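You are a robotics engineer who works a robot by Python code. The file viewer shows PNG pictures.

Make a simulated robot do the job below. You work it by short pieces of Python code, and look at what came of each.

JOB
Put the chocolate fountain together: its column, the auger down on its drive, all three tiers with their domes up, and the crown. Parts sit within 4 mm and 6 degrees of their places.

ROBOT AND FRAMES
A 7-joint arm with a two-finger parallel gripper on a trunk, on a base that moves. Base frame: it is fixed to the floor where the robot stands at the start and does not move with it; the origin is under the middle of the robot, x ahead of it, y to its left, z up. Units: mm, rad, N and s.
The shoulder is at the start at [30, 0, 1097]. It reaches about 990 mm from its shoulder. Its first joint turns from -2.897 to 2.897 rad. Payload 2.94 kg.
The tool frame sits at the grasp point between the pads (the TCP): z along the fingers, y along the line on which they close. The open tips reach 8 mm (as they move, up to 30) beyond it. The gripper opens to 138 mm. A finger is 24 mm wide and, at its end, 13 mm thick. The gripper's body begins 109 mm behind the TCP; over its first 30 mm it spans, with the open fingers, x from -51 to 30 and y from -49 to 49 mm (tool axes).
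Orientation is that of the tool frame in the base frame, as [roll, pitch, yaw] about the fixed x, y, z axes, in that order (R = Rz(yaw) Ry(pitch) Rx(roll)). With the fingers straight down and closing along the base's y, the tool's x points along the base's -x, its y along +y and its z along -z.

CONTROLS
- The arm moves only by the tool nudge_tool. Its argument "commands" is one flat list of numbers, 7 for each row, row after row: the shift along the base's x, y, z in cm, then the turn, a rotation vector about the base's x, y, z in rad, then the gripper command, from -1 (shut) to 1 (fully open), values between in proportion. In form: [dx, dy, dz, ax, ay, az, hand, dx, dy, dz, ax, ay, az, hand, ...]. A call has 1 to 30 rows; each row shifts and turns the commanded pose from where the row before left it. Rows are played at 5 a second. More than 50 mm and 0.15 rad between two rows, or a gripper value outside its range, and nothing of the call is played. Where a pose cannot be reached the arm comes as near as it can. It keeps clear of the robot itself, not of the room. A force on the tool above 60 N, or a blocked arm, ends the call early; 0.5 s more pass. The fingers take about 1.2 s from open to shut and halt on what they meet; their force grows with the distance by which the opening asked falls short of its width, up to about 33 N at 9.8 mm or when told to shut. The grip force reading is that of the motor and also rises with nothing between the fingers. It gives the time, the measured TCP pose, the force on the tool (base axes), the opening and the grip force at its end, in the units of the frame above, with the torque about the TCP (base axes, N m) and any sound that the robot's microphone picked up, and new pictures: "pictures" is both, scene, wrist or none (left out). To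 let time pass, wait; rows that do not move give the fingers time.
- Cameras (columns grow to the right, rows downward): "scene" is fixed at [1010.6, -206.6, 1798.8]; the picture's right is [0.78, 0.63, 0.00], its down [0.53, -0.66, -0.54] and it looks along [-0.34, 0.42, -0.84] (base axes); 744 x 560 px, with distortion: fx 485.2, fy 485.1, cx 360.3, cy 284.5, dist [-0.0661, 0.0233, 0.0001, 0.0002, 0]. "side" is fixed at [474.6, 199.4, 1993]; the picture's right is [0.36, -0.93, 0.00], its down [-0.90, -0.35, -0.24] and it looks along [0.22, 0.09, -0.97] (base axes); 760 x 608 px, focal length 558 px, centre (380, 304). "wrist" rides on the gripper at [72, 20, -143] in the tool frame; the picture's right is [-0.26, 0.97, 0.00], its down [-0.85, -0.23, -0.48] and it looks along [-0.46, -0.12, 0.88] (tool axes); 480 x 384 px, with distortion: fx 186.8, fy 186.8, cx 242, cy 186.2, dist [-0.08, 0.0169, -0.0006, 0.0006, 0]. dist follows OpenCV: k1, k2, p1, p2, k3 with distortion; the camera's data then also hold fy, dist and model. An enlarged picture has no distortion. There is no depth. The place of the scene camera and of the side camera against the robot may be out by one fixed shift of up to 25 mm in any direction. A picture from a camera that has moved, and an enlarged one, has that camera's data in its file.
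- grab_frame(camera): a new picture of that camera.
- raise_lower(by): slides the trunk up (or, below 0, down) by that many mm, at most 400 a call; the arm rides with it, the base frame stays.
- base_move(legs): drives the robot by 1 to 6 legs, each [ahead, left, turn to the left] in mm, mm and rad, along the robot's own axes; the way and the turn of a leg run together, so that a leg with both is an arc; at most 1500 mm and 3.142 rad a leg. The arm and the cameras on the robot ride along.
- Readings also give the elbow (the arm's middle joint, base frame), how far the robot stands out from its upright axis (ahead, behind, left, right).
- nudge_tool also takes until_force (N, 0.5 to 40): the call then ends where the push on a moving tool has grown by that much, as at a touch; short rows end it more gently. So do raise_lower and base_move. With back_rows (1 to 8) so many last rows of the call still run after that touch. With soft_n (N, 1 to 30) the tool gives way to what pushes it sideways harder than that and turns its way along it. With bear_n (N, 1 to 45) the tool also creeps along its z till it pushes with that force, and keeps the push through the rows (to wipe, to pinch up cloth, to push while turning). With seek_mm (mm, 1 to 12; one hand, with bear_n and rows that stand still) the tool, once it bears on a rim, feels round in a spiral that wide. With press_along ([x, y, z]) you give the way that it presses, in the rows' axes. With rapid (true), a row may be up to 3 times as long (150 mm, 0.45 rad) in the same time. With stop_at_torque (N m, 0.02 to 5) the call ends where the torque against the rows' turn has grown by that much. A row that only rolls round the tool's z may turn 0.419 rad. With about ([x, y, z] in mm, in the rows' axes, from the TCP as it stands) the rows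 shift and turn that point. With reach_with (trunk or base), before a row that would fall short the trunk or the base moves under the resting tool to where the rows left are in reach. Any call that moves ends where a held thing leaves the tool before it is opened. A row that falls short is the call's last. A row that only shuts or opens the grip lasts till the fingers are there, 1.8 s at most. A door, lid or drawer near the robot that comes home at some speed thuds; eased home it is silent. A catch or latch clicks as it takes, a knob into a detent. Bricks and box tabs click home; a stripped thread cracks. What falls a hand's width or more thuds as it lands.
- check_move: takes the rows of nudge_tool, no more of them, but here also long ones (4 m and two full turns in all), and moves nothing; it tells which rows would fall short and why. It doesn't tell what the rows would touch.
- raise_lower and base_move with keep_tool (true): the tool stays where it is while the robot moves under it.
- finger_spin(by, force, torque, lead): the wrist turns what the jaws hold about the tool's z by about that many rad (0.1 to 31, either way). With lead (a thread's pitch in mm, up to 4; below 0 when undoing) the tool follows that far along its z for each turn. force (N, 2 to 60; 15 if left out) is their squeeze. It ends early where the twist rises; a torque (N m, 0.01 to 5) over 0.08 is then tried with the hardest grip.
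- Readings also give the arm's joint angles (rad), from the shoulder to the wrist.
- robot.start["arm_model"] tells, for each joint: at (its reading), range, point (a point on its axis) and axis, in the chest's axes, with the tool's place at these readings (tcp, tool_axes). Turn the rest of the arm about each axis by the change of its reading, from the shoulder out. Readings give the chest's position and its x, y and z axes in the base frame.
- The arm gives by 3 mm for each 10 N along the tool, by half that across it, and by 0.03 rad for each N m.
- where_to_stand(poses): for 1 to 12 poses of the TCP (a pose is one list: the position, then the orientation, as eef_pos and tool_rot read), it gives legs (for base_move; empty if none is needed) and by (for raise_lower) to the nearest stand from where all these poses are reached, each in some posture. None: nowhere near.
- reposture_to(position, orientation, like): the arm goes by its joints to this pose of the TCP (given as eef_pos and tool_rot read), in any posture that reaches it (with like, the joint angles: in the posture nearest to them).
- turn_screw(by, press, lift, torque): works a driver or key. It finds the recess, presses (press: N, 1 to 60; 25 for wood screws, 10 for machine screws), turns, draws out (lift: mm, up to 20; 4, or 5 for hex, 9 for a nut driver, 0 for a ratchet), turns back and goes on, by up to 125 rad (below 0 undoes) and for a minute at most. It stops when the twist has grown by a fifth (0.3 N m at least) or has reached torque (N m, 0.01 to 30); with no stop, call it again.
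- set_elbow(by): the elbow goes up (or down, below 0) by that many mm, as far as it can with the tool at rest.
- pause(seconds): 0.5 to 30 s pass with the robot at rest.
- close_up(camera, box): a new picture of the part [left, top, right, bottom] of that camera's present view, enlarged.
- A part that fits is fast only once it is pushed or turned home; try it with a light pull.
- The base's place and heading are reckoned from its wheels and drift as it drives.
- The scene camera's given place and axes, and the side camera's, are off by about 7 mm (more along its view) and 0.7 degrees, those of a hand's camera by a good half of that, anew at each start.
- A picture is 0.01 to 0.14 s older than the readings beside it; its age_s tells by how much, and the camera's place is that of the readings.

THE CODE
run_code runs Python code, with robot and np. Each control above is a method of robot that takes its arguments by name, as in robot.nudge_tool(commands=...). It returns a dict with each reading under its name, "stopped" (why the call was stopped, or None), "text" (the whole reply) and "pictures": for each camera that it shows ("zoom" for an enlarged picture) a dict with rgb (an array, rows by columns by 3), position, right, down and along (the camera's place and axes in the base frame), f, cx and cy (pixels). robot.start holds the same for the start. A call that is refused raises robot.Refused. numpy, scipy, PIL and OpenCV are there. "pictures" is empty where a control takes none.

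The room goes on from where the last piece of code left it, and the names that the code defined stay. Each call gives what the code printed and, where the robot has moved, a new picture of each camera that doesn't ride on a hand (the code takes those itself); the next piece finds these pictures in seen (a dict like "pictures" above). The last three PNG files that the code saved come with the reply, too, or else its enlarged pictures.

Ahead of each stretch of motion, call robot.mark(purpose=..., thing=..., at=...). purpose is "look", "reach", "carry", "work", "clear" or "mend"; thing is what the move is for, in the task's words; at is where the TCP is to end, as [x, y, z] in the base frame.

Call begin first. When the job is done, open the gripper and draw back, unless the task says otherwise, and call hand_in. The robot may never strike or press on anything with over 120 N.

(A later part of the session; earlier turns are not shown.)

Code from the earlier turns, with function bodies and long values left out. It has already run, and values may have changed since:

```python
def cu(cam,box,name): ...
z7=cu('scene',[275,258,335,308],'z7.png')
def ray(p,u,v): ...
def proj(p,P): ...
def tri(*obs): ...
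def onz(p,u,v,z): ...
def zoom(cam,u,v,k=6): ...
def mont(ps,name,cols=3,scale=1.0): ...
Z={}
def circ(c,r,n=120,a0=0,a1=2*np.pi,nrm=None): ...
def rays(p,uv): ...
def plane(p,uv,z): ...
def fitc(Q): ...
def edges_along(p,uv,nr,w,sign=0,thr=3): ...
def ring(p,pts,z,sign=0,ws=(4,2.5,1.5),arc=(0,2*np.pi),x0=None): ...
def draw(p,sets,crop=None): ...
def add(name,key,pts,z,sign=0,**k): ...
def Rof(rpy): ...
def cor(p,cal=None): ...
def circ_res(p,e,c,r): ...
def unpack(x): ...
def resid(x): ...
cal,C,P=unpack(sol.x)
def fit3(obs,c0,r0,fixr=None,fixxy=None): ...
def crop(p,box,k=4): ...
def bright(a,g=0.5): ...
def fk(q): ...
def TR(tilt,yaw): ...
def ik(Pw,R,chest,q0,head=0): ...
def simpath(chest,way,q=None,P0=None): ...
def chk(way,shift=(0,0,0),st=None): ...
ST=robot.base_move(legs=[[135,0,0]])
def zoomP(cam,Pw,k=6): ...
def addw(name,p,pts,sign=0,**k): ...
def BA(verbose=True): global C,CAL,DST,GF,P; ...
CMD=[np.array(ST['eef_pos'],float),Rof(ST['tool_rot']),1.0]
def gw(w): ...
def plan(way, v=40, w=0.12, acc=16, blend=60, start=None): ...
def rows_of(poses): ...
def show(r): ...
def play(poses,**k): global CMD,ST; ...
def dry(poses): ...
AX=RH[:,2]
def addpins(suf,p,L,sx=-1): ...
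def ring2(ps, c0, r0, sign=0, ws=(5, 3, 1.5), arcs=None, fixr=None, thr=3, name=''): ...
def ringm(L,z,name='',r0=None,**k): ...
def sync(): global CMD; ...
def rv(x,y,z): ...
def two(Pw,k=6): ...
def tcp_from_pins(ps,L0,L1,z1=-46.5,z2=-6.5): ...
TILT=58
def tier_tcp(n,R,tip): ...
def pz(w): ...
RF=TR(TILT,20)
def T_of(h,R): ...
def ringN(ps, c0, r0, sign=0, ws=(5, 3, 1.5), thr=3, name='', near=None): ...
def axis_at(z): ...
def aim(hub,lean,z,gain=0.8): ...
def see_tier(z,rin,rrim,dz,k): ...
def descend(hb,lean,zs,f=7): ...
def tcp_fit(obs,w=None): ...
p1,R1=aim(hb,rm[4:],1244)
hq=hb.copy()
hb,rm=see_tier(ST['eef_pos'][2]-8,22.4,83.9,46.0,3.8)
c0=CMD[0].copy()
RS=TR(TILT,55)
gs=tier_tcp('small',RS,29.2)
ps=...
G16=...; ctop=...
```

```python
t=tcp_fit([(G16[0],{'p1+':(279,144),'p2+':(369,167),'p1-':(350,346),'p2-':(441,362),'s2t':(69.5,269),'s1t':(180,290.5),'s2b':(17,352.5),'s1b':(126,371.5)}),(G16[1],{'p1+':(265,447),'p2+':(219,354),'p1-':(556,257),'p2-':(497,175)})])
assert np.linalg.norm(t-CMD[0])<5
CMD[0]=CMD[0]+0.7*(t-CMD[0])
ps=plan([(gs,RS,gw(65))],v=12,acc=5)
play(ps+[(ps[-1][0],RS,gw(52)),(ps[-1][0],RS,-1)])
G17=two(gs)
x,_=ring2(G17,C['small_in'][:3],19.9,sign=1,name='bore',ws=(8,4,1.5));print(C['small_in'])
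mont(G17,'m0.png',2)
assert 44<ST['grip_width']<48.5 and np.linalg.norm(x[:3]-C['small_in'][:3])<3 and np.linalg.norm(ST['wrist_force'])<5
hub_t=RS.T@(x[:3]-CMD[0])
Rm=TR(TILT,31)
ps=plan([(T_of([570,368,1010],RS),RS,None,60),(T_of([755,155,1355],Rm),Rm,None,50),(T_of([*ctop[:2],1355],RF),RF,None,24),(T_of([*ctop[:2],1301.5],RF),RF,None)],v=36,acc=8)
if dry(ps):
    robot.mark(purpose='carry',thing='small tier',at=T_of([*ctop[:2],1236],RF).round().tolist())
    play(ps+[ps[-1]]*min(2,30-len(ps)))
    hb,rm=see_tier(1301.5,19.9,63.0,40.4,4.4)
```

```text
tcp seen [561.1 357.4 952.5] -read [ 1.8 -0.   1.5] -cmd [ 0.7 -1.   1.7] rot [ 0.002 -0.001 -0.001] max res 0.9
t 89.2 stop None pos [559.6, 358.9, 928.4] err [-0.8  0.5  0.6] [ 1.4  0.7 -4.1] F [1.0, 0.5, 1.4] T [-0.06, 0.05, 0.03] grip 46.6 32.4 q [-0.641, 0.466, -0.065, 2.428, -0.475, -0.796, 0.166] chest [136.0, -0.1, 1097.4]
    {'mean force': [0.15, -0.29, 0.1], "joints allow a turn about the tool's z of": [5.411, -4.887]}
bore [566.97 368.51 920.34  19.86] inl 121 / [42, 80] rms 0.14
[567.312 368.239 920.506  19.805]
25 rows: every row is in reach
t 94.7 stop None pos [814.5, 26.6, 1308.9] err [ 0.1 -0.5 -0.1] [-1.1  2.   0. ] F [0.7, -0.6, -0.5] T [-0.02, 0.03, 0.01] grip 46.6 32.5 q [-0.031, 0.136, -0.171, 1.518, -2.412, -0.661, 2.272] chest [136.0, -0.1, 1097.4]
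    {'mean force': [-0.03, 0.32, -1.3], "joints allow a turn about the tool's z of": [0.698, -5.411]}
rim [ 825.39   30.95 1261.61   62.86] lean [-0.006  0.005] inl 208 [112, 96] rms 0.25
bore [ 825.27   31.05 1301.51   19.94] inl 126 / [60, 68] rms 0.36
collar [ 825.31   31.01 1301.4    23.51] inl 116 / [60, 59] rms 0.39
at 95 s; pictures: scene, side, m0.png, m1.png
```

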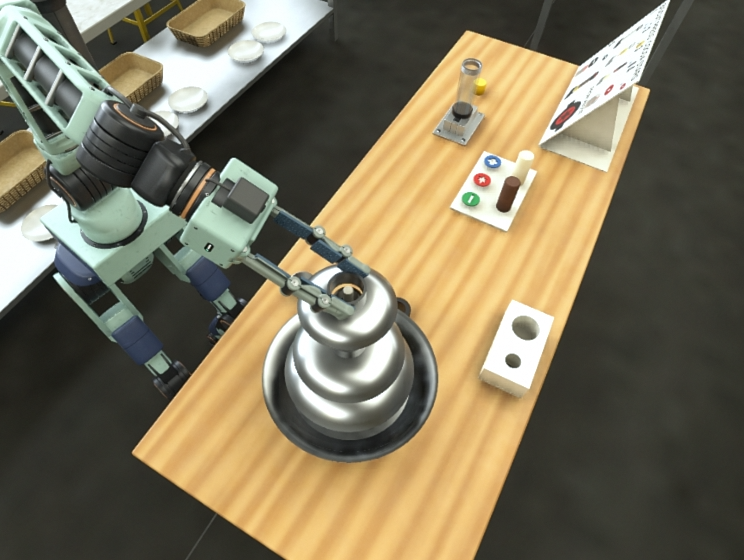

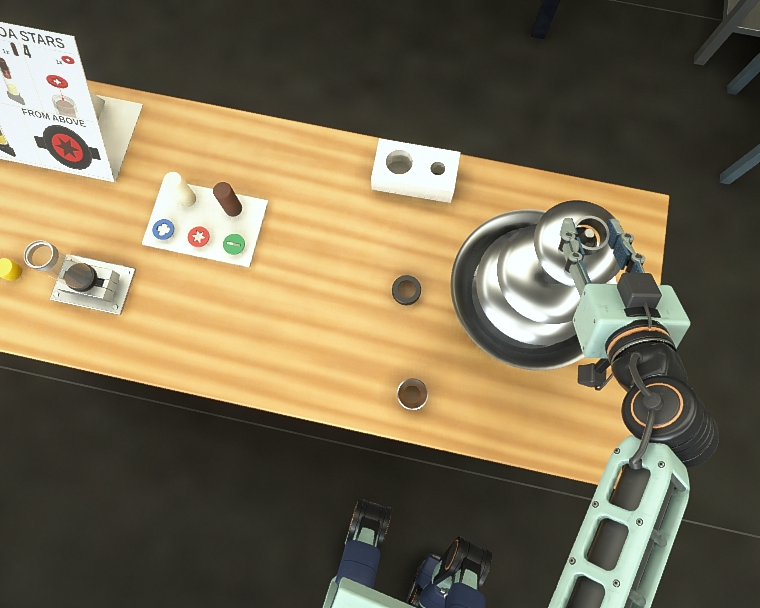

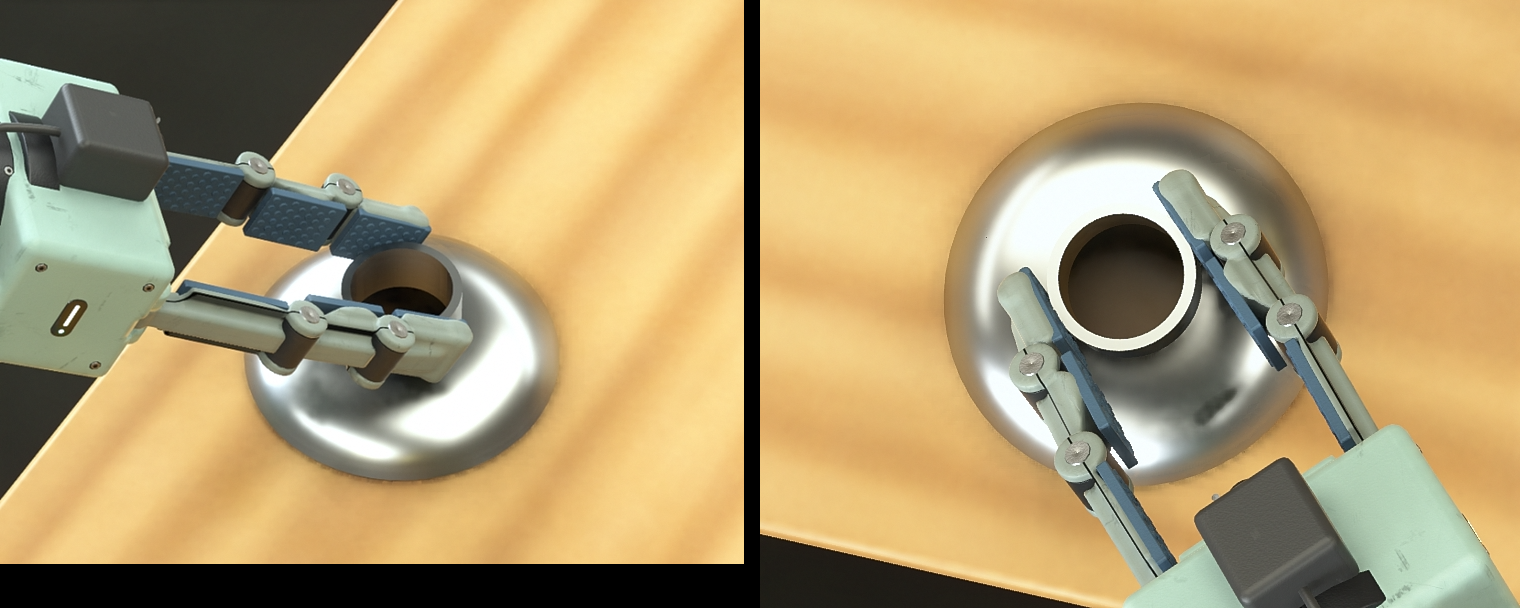

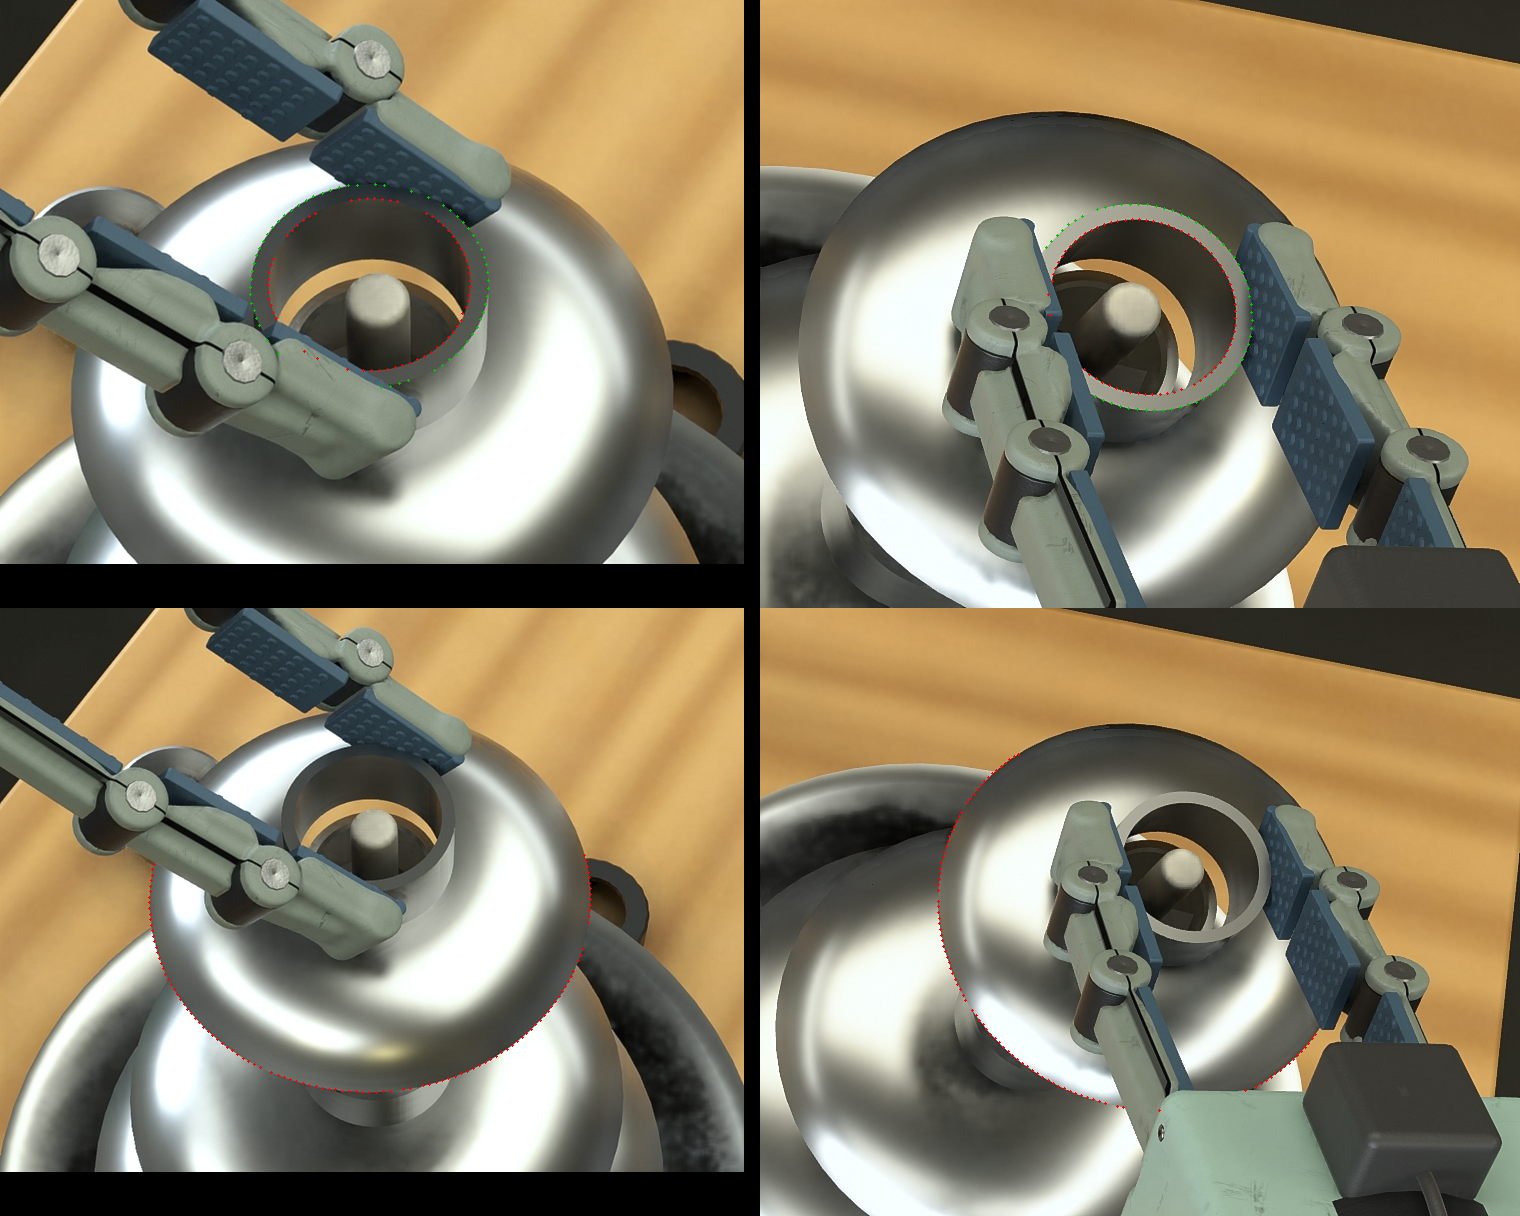

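```python
hq=hb.copy();hq[:2]=axis_at(1272)+0.8*(hb[:2]-axis_at(1272))
descend(hq,rm[4:]*0.5,[1300,1298.3,1296.8,1295.5,1294,1292,1289]+list(np.arange(1285,1246,-5))+[1245.5,1242,1239.5,1237.7,1236.5,1235.6,1234.9,1234.3],f=6)
hb,rm=see_tier(ST['eef_pos'][2]-7.5,19.9,63.0,40.2,4.6)
```

```text
t 99.5 stop None pos [814.4, 27.0, 1243.4] err [-0.2 -0.7  1.6] [-2.6 -4.6 -3.7] F [0.5, 0.4, 3.2] T [0.06, 0.08, 0.01] grip 46.6 32.4 q [0.0, 0.152, -0.134, 1.689, -2.213, -0.529, 2.032] chest [135.7, -0.1, 1097.5]
    {"joints allow a turn about the tool's z of": [1.047, -5.411]}
rim [ 825.84   31.06 1196.13   62.83] lean [-0.009  0.001] inl 208 [114, 94] rms 0.22
bore [ 825.61   31.1  1235.85   19.84] inl 65 / [40, 31] rms 0.43
collar [ 825.64   31.08 1236.14   23.47] inl 77 / [41, 40] rms 0.35
at 100 s; pictures: scene, side, m1.png
```

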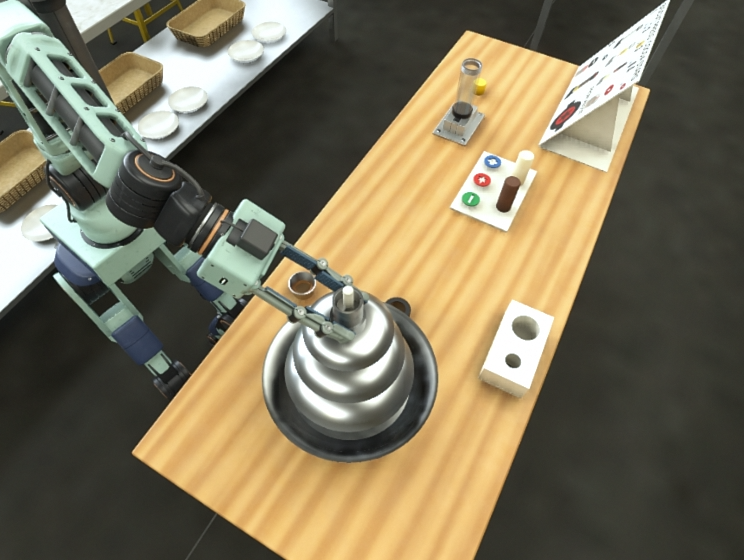

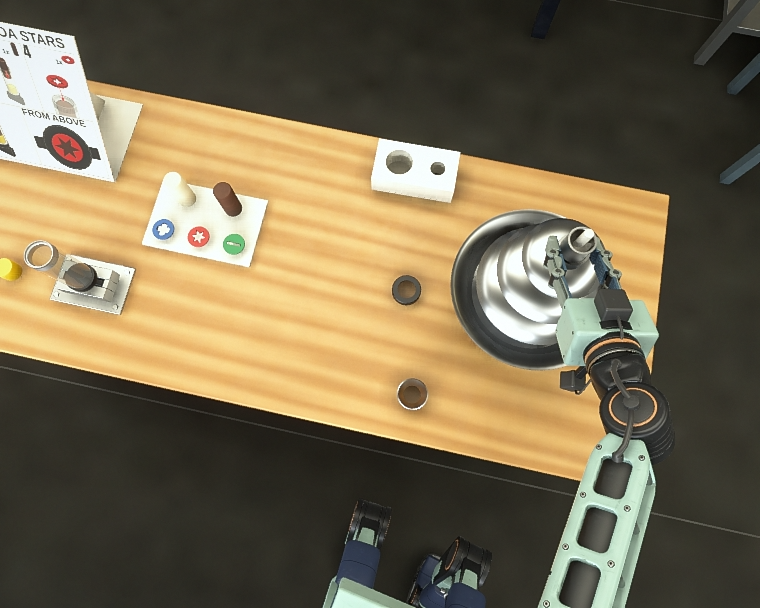

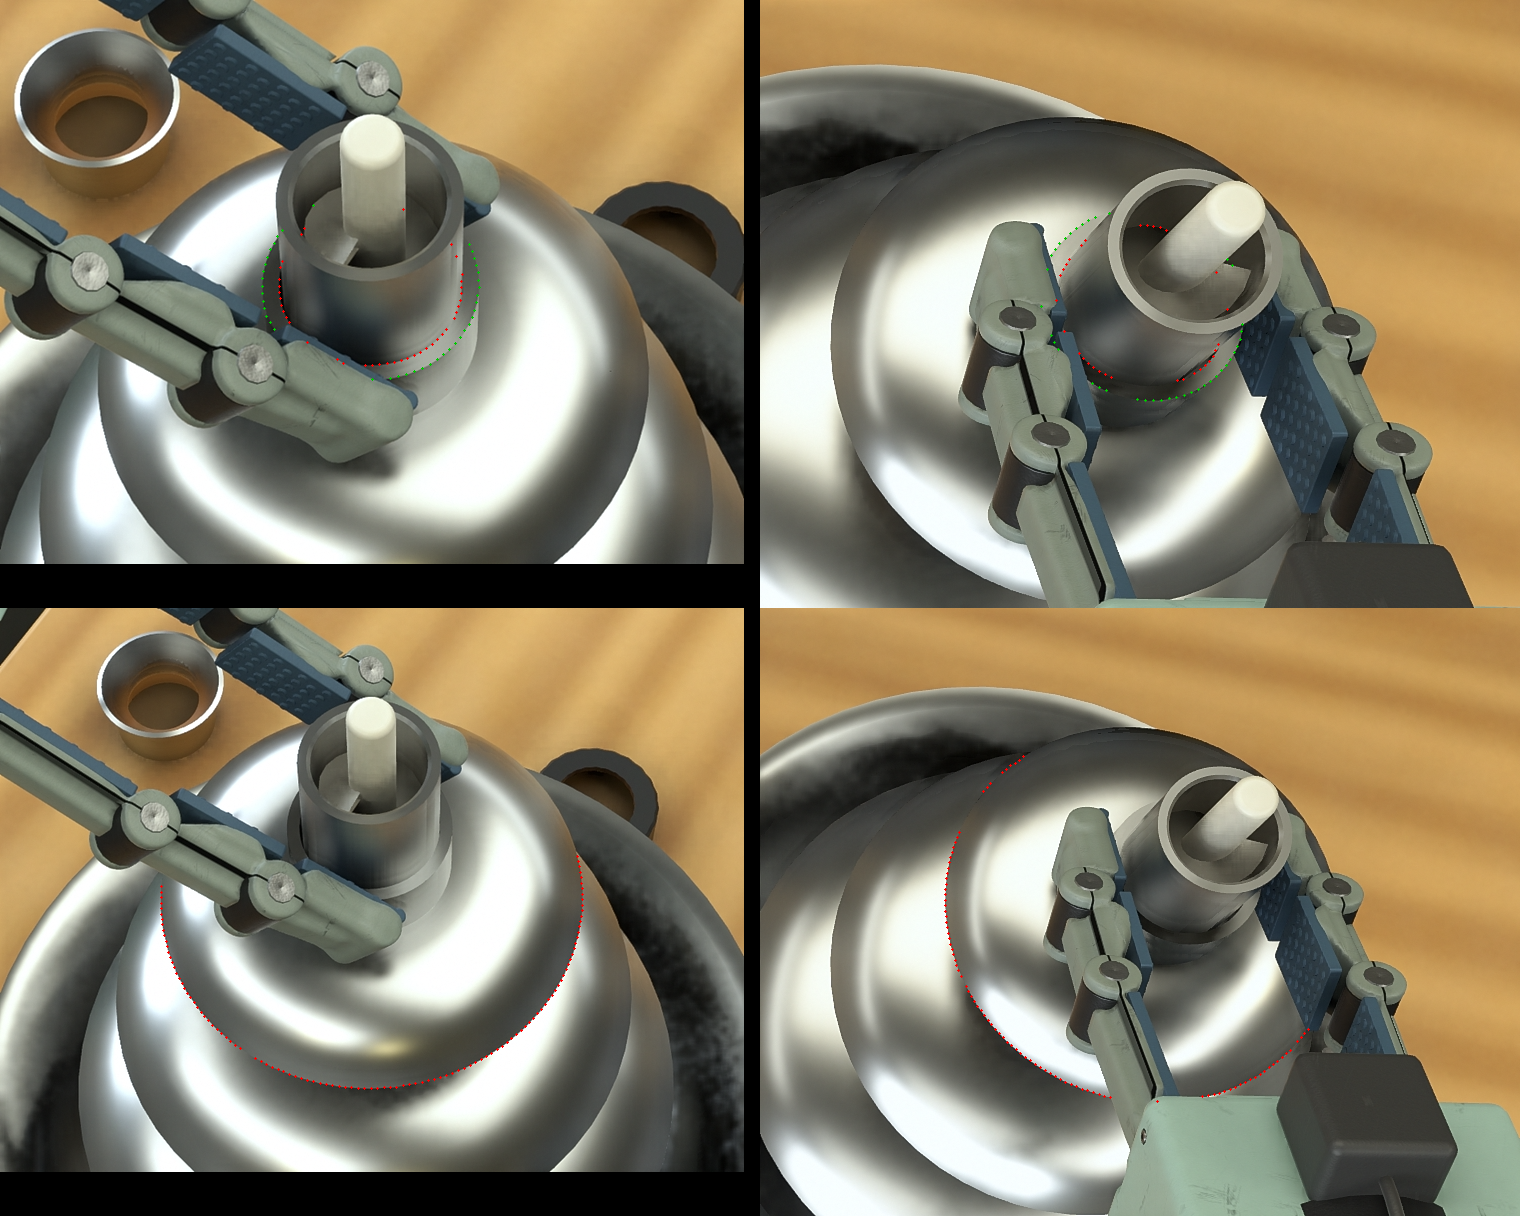

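```python
L=[Z['crown','scene'],Z['crown','side']];cc=C['crown_in'][:3].copy();z7['cam']='scene'
co,a=ring2(L,cc,29.4,name='rim outer',ws=(2.5,1.5))
def zr(p,pts,z0,r0,fixr=None):return fit3([(p,pts)],[*cc[:2],z0],r0,fixr=fixr,fixxy=cc[:2])
print('ledge hole r (side)',fitc(plane(cor(L[1]),np.array([(328,307),(380,255),(433,308),(381,361)],float),893))[0])
print('ledge far lower edge',zr(z7,[(275,317),(310,290),(365,278),(410,287),(433,303)],892,16.9,fixr=16.9))
print('ledge near upper edge',zr(z7,[(265,355),(295,385),(345,395),(400,377),(430,345)],894,16.9,fixr=16.9))
print('ledge far upper edge',zr(z7,[(268,300),(305,266),(355,254),(410,268)],894,16.9,fixr=16.9))
print('skirt foot',fitc(plane(cor(z7),np.array([(240,405),(290,458),(355,473),(430,452),(476,385)],float),880.2))[0])
for tl,yw in [(45,35),(45,45),(40,35),(50,45),(50,55),(35,35)]:
    R=TR(tl,yw);g=cc-R[:,2]*11
    q,e=ik(g,R,np.array([136,0,1097.4]),np.array([-0.3,0.35,-0.06,2.45,-0.6,-0.6,0.2]));q2,e2=ik([817,29,1335],TR(tl,20),np.array([136,0,1097.4]),np.array(ST['joint angles']));print(tl,yw,q.round(2),round(e,1),q2.round(2))
```

```text
rim outer [586.91 161.9  910.98  29.5 ] inl 160 / [80, 80] rms 0.16
ledge hole r (side) [587.094 161.826  16.814]
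ledge far lower edge (array([587.  , 161.89, 886.05,  16.9 ]), 3.96)
ledge near upper edge (array([587.  , 161.89, 897.02,  16.9 ]), 1.24)
ledge far upper edge (array([587.  , 161.89, 894.27,  16.9 ]), 1.56)
skirt foot [587.543 161.658  23.708]
45 35 [-0.27  0.26 -0.09  2.57 -0.69 -0.52  0.31] 4.5 [-0.04  0.28 -0.17  1.12 -2.72 -1.05  2.61]
45 45 [-0.2   0.29 -0.13  2.53 -1.05 -0.6   0.43] 0.0 [-0.04  0.28 -0.17  1.12 -2.72 -1.05  2.61]
40 35 [-0.27  0.23 -0.06  2.53 -0.79 -0.38  0.45] 0.0 [-0.05  0.36 -0.19  0.96 -2.77 -1.2   2.67]
50 45 [-0.18  0.34 -0.15  2.56 -0.95 -0.75  0.3 ] 0.0 [-0.03  0.22 -0.16  1.25 -2.65 -0.91  2.53]
50 55 [-0.13  0.38 -0.19  2.47 -1.27 -0.82  0.39] 0.0 [-0.03  0.22 -0.16  1.25 -2.65 -0.91  2.53]
35 35 [-0.26  0.21 -0.02  2.47 -1.09 -0.25  0.77] 0.0 [-0.05  0.45 -0.2   0.77 -2.79 -1.36  2.71]
at 100 s; pictures: none, as the robot has not moved
```

```python
c0=CMD[0].copy();RC=TR(42,50);gc=co[:3]-RC[:,2]*(28-16)
keep=list(CMD);CMD=[c0+[0,0,1],CMD[1],gw(70)]
ps=plan([(c0-AX*75+[0,0,30],RF,gw(72),30),([612,138,1140],TR(48,40),gw(80),90),(gc+[0,0,85],RC,gw(82),45),(gc+[0,0,26],RC,gw(82))],v=36,acc=11)
CMD=keep
if dry(ps):
    robot.mark(purpose='clear',thing='small tier',at=(c0-AX*70+[0,0,30]).round().tolist())
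    play([(c0+[0,0,1],CMD[1],gw(70))])
    robot.mark(purpose='reach',thing='crown',at=gc.round().tolist())
    play(ps+[ps[-1]])
    G18=two(np.array(ST['eef_pos'])-RC[:,2]*15);B18=two(np.r_[ctop[:2],1250])
    ctop,_=ring2(B18,ctop[:3],19.5,name='column top',arcs=120,ws=(4,2,1.5))
    mont(G18+B18,'m1.png',2)
```

```text
17 rows: every row is in reach
t 100.7 stop None pos [814.4, 27.0, 1243.3] err [-0.2 -0.7  0.5] [-1.7 -2.1  0. ] F [-0.2, 0.0, -0.7] T [0.02, 0.02, 0.03] grip 70.2 0.0 q [-0.002, 0.152, -0.136, 1.688, -2.217, -0.531, 2.037] chest [136.0, -0.1, 1097.4]
    {"joints allow a turn about the tool's z of": [0.873, -5.411]}
t 104.7 stop None pos [580.3, 153.4, 946.6] err [-1.4 -2.3  0.7] [-1.1  0.3 -3.5] F [0.2, 0.5, -0.3] T [0.01, 0.01, -0.05] grip 80.6 0.0 q [-0.185, 0.202, -0.14, 2.461, -1.44, -0.541, 0.759] chest [136.0, -0.2, 1097.4]
    {"joints allow a turn about the tool's z of": [2.269, -3.665]}
column top [ 825.57   31.69 1272.01   19.48] inl 150 / [72, 79] rms 0.33
at 105 s; pictures: scene, side, m1.png
```

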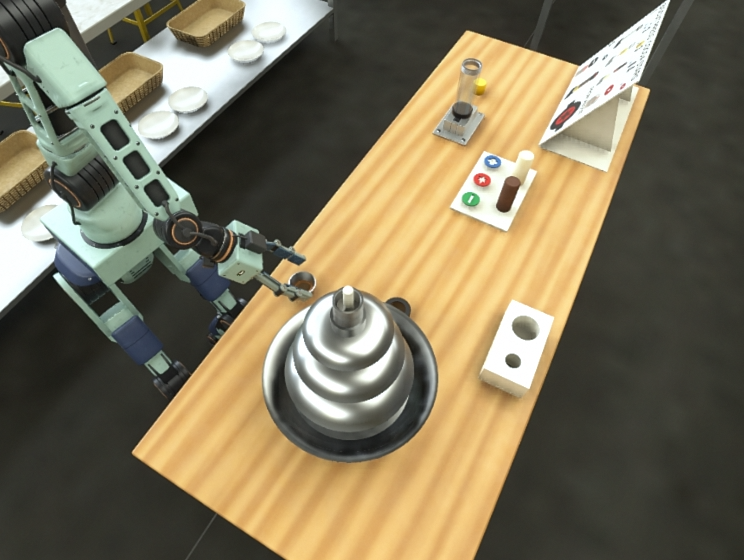

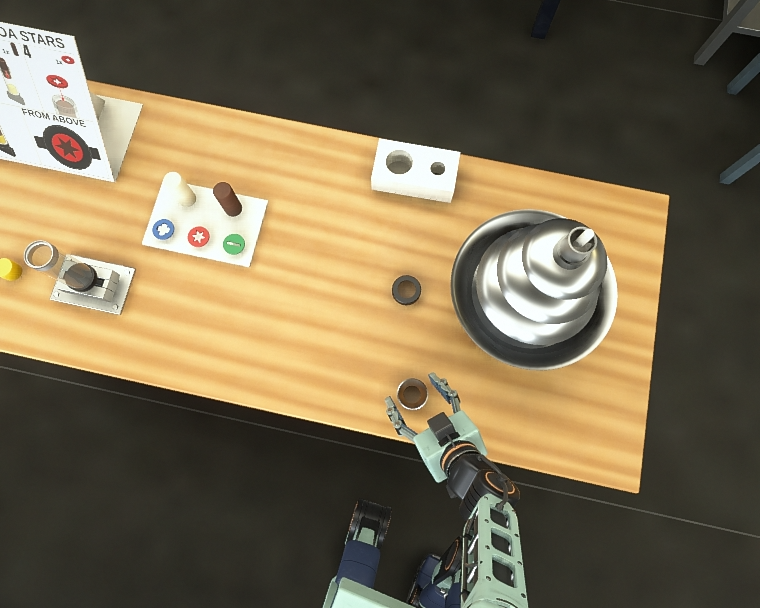

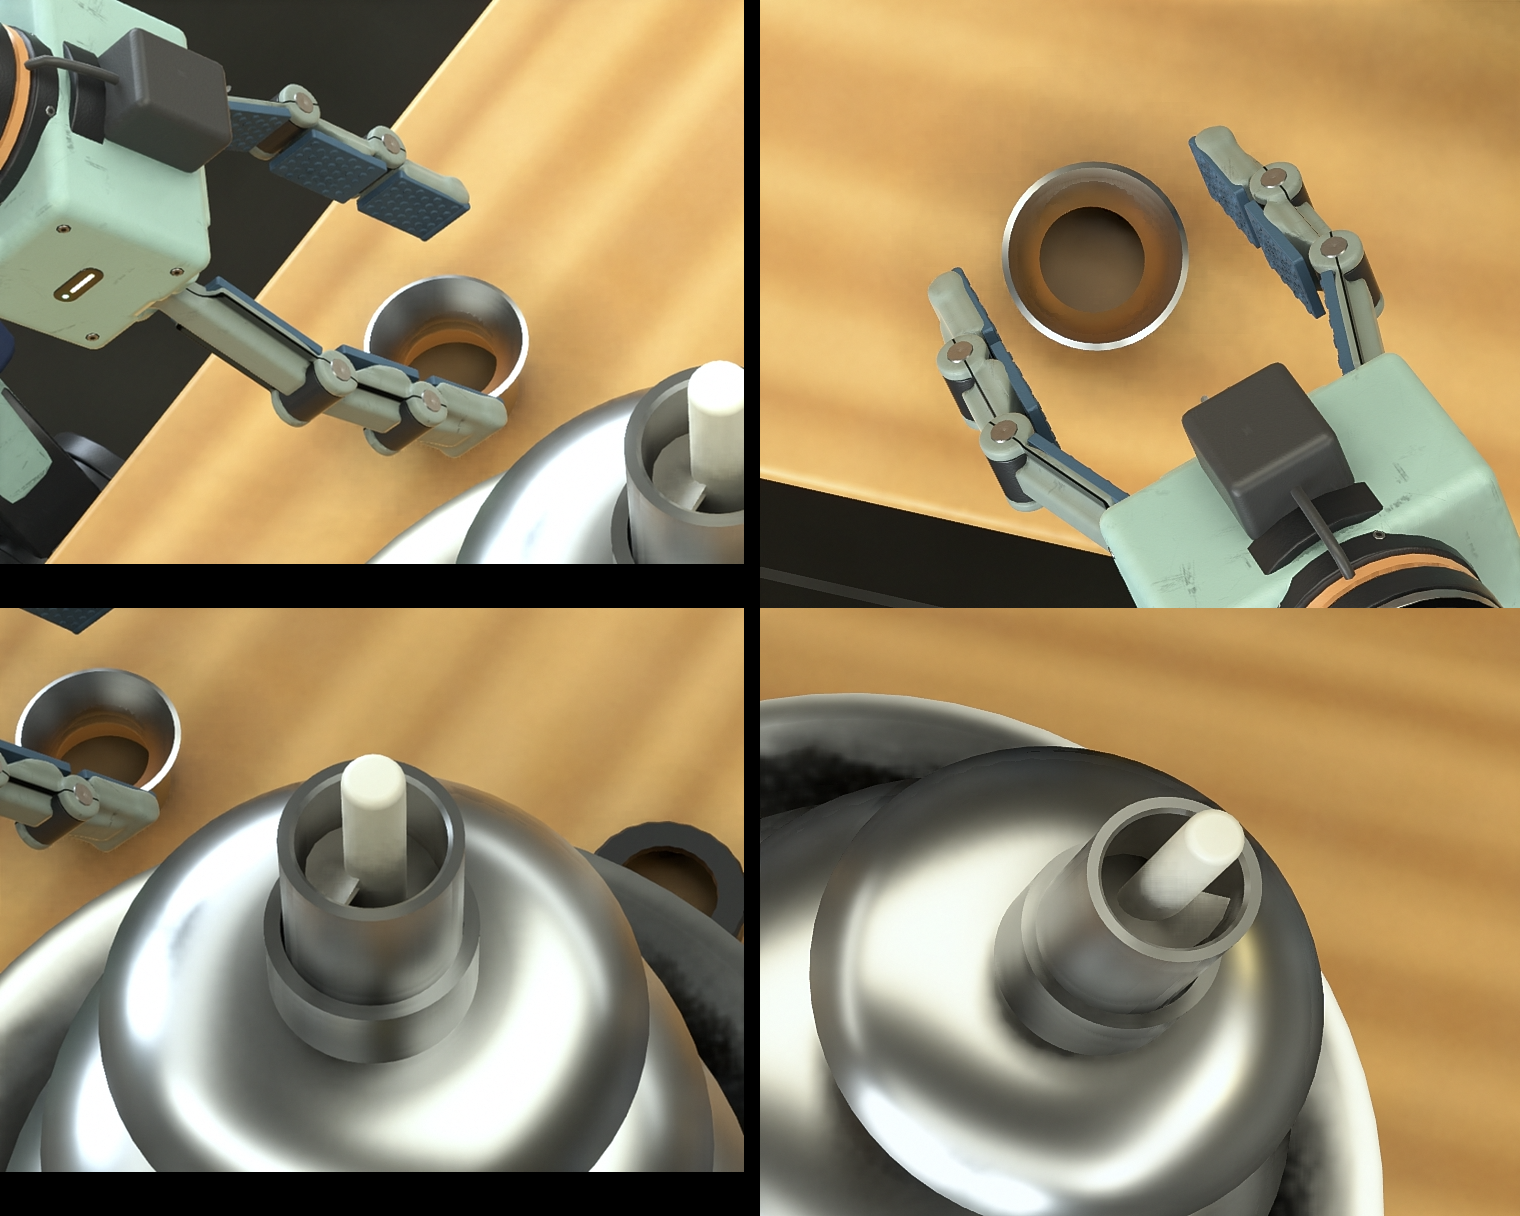

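```python
t=tcp_fit([(G18[0],{'p1+':(304,102.5),'p2+':(390,144),'p1-':(341,369),'p2-':(431,401),'s2t':(63,229),'s1t':(177,272),'s1b':(92.5,337)}),(G18[1],{'p1+':(244,432),'p2+':(200,351),'p1-':(574.5,246),'p2-':(514,178)})])
assert np.linalg.norm(t-CMD[0])<5
CMD[0]=CMD[0]+0.7*(t-CMD[0])
ps=plan([(gc,RC,gw(76))],v=12,acc=5)
play(ps+[(ps[-1][0],RC,gw(64)),(ps[-1][0],RC,gw(51))])
G19=two(gc);w=zoomP('wrist',cc-[0,0,12],3.5)
x,_=ringN(G19,cc,27.4,name='crown rim in',ws=(4,2,1.5));print(cc)
mont(G19+[w],'m1.png',2)
```

```text
tcp seen [581.1 154.7 944.7] -read [ 0.8  1.3 -1.9] -cmd [-0.7 -1.1 -1.2] rot [ 0.001 -0.004 -0.001] max res 1.7
t 107.2 stop None pos [581.8, 156.5, 920.4] err [0.1 0.8 0.5] [-1.1  0.3 -3.5] F [-0.8, 0.2, 1.2] T [0.02, -0.01, 0.02] grip 57.5 18.3 q [-0.188, 0.281, -0.138, 2.466, -1.299, -0.562, 0.607] chest [135.9, -0.1, 1097.4]
    {'mean force': [-0.22, 0.15, -0.14], "joints allow a turn about the tool's z of": [2.443, -3.665]}
crown rim in [586.88 162.04 912.16  27.41] lean [-0.005 -0.011] inl 208 [93, 117] rms 0.21
[587.004 161.886 912.154]
at 107 s; pictures: scene, side, m1.png
```

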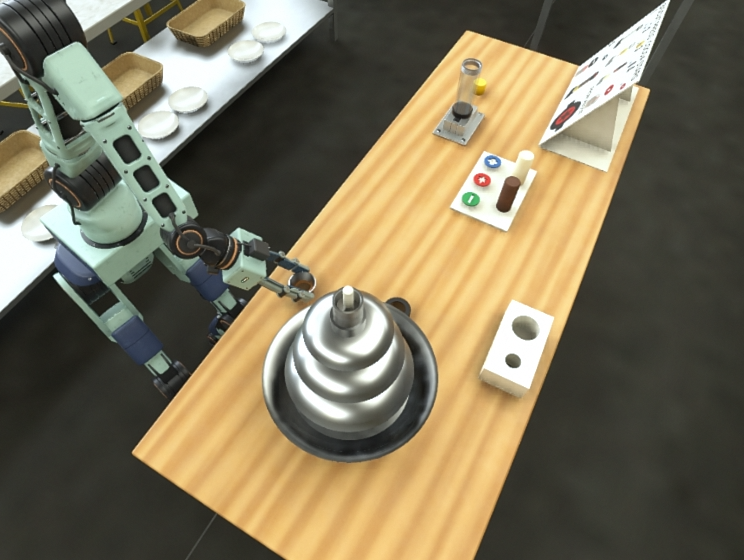

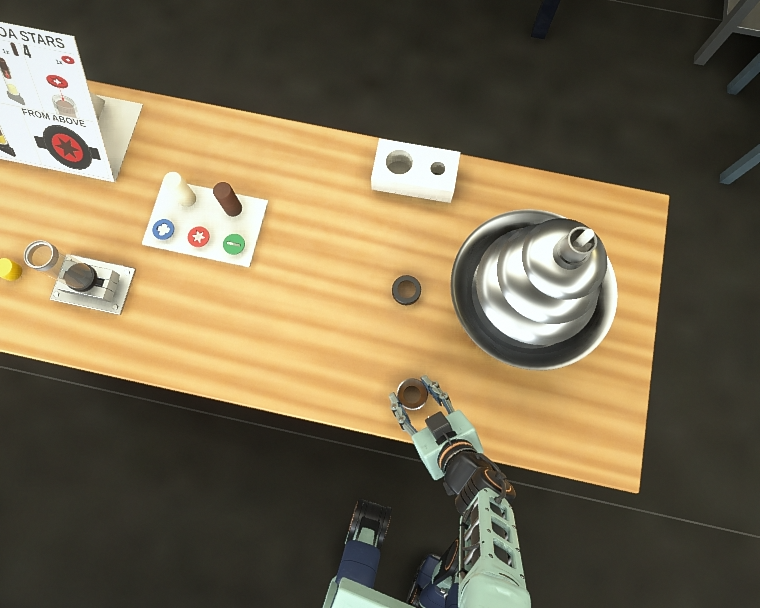

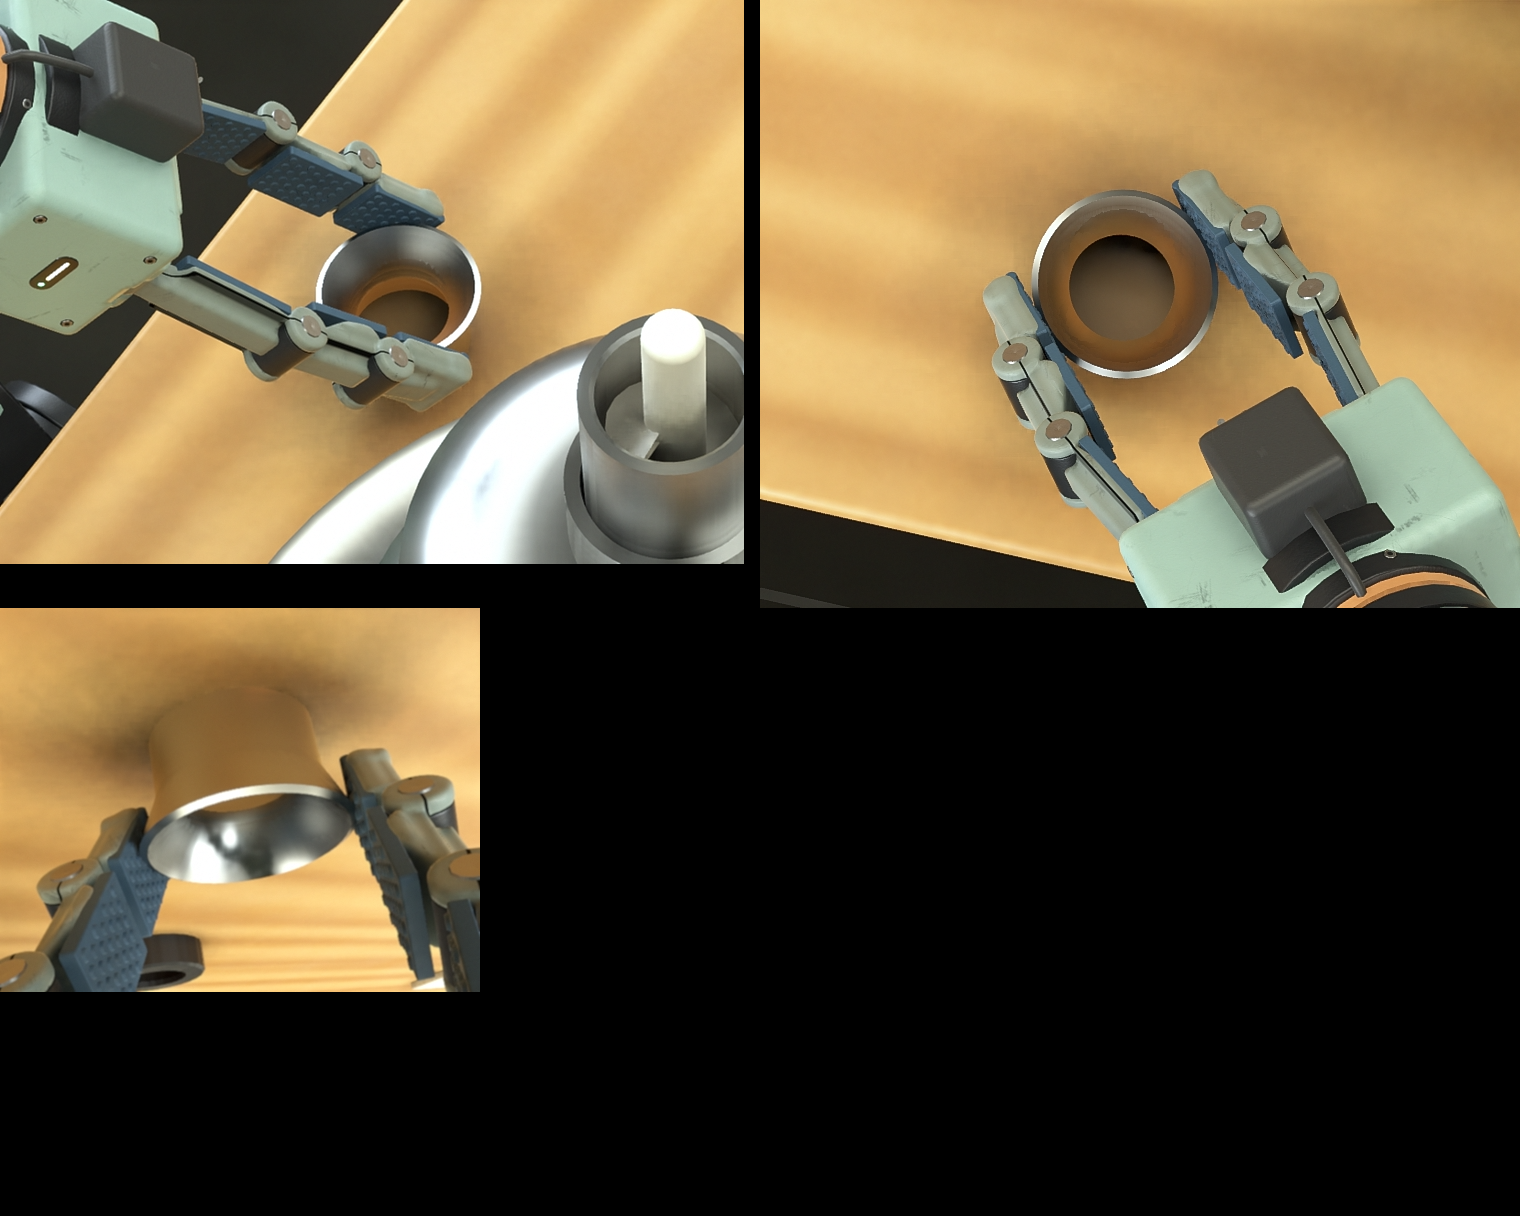

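```python
hub_t=RC.T@(x[:3]-CMD[0]);RG=TR(42,30);Rm=TR(42,36);wc0=w
ps=plan([(T_of([592,158,1100],RC),RC,None,90),(T_of([735,85,1348],Rm),Rm,None,50),(T_of([*ctop[:2],1350],RG),RG,None,18),(T_of([*ctop[:2],1309.5],RG),RG,None)],v=34,acc=7)
def see_crown(z):
    G=two([*ctop[:2],z-8])
    a,o1=ring2(G,[*ctop[:2],z],27.4,name='rim in',ws=(8,4,2,1.5))
    b,o2=ringN(G,a[:3],a[3],name='rim lean',ws=(2,1.5))
    w=zoomP('wrist',np.r_[ctop[:2],z-12],3.5)
    mont([draw(G[i],[o2[i][1]]) for i in (0,1)]+[w],'m1.png',2);return G,a,b,w
if dry(ps):
    robot.mark(purpose='carry',thing='crown',at=T_of([*ctop[:2],1291],RG).round().tolist())
    play(ps+[ps[-1]]*min(2,30-len(ps)))
    G20,ca,cb,wc1=see_crown(1309.5)
```

```text
23 rows: every row is in reach
t 112.3 stop None pos [816.6, 28.9, 1317.7] err [-2.   1.4  0.5] [-3.  -1.7  2.9] F [0.1, 0.1, -1.1] T [0.01, -0.04, 0.02] grip 57.5 18.1 q [0.009, 0.363, -0.182, 1.025, -2.602, -1.194, 2.4] chest [136.0, -0.1, 1097.4]
    {'mean force': [0.13, -0.44, -0.66], "joints allow a turn about the tool's z of": [0.698, -5.411]}
rim in [ 823.98   32.09 1309.92   27.28] inl 84 / [60, 30] rms 0.33
rim lean [ 823.91   32.09 1309.78   27.34] lean [-0.007 -0.003] inl 131 [87, 47] rms 0.34
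at 112 s; pictures: scene, side, m1.png
```

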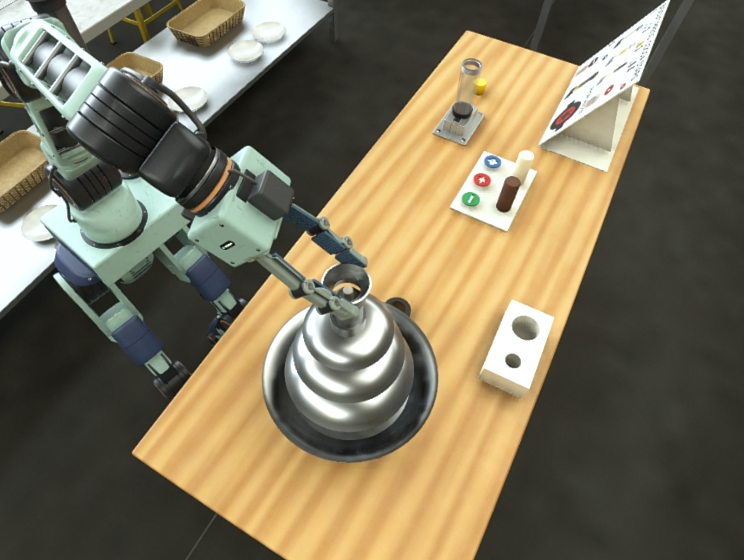

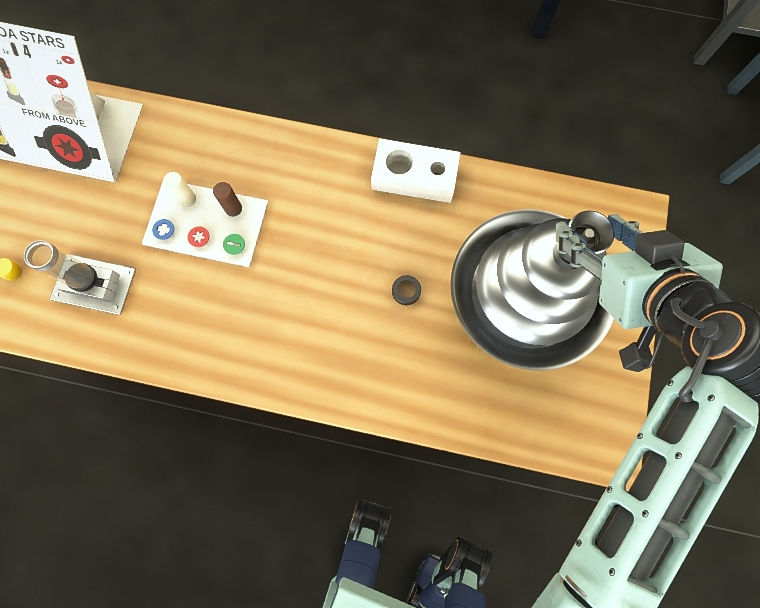

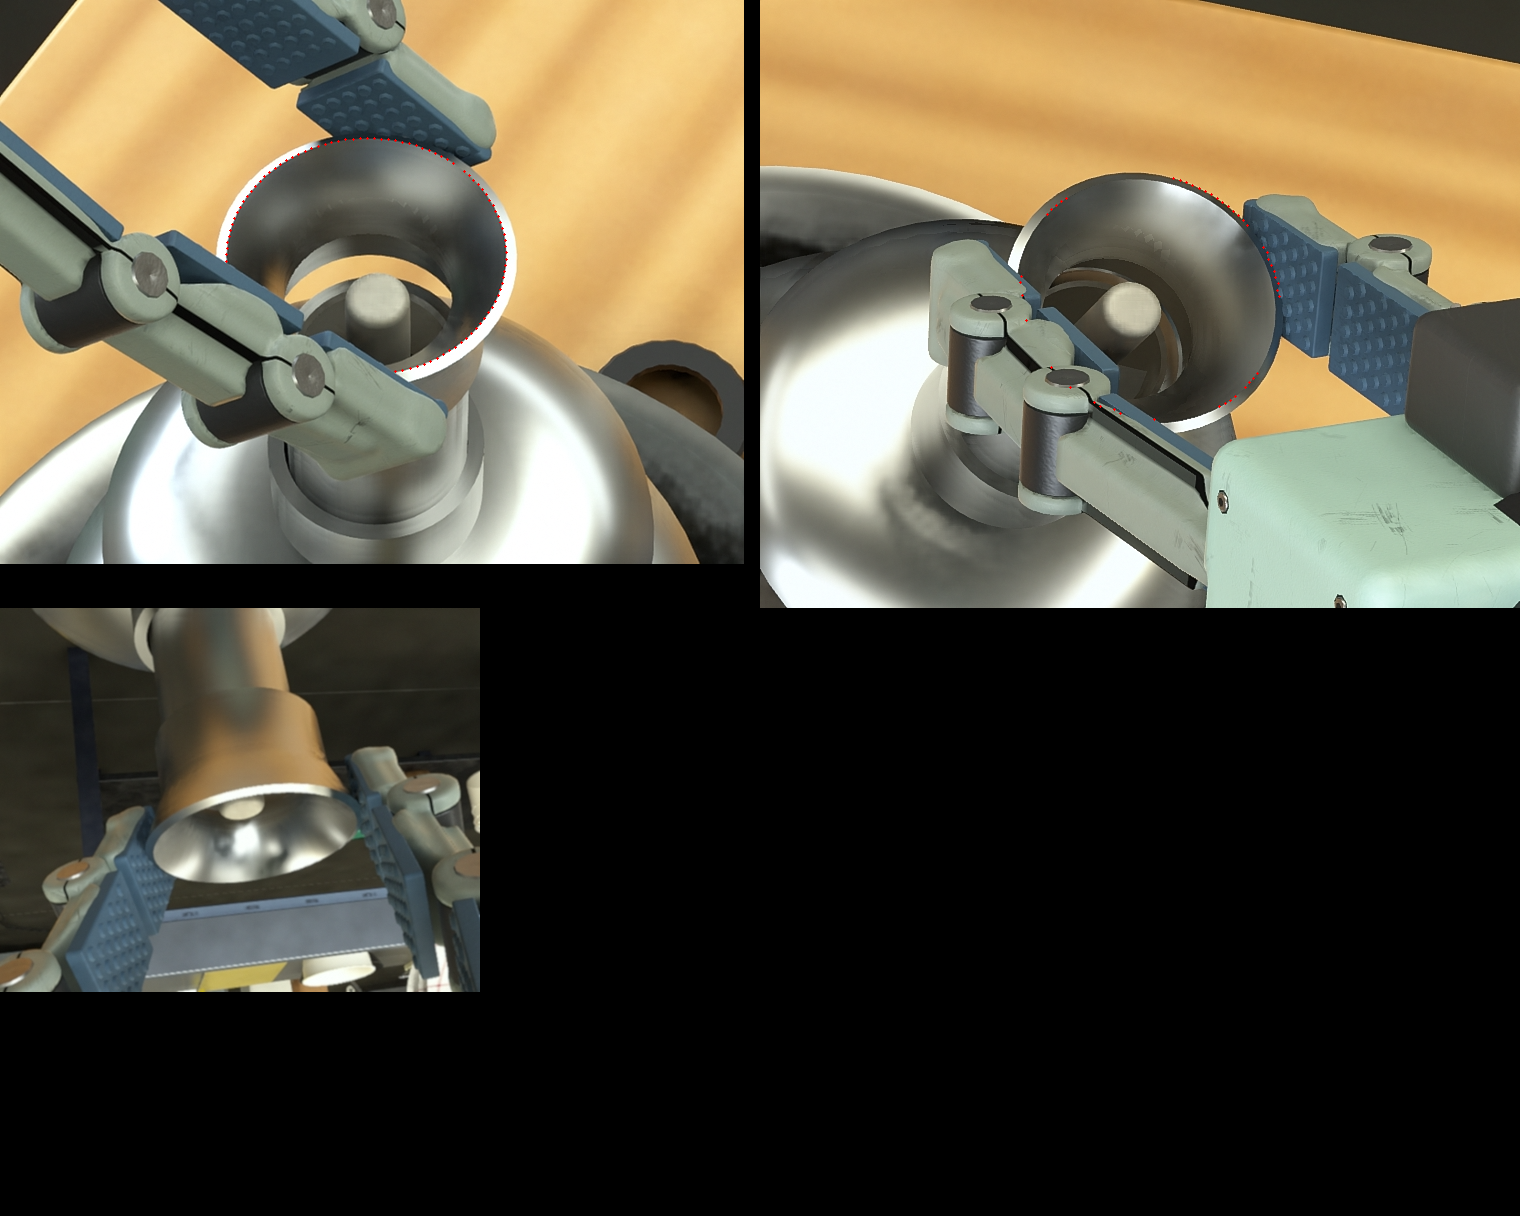

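```python
o_,oo=ring2(G20,ca[:3]-[0,0,1.2],29.5,name='rim outer',ws=(3,2,1.5))
o2_,_=ringN(G20,o_[:3],29.5,name='outer lean',ws=(2,1.5))
cti,oi=ring2(G20,ctop[:3],19.5,name='column far rim',arcs=[(140,220),(150,250)],ws=(3,1.5),fixr=19.48)
mont([draw(G20[i],[oo[i][1],oi[i][1]]) for i in (0,1)],'m1.png',2)
```

```text
rim outer [ 823.88   32.12 1308.67   29.42] inl 75 / [54, 27] rms 0.42
outer lean [ 823.79   32.18 1308.5    29.47] lean [-0.004  0.004] inl 110 [76, 38] rms 0.36
column far rim [ 825.95   31.4  1272.7    19.48] inl 113 / [68, 50] rms 0.3
at 112 s; pictures: m1.png
```

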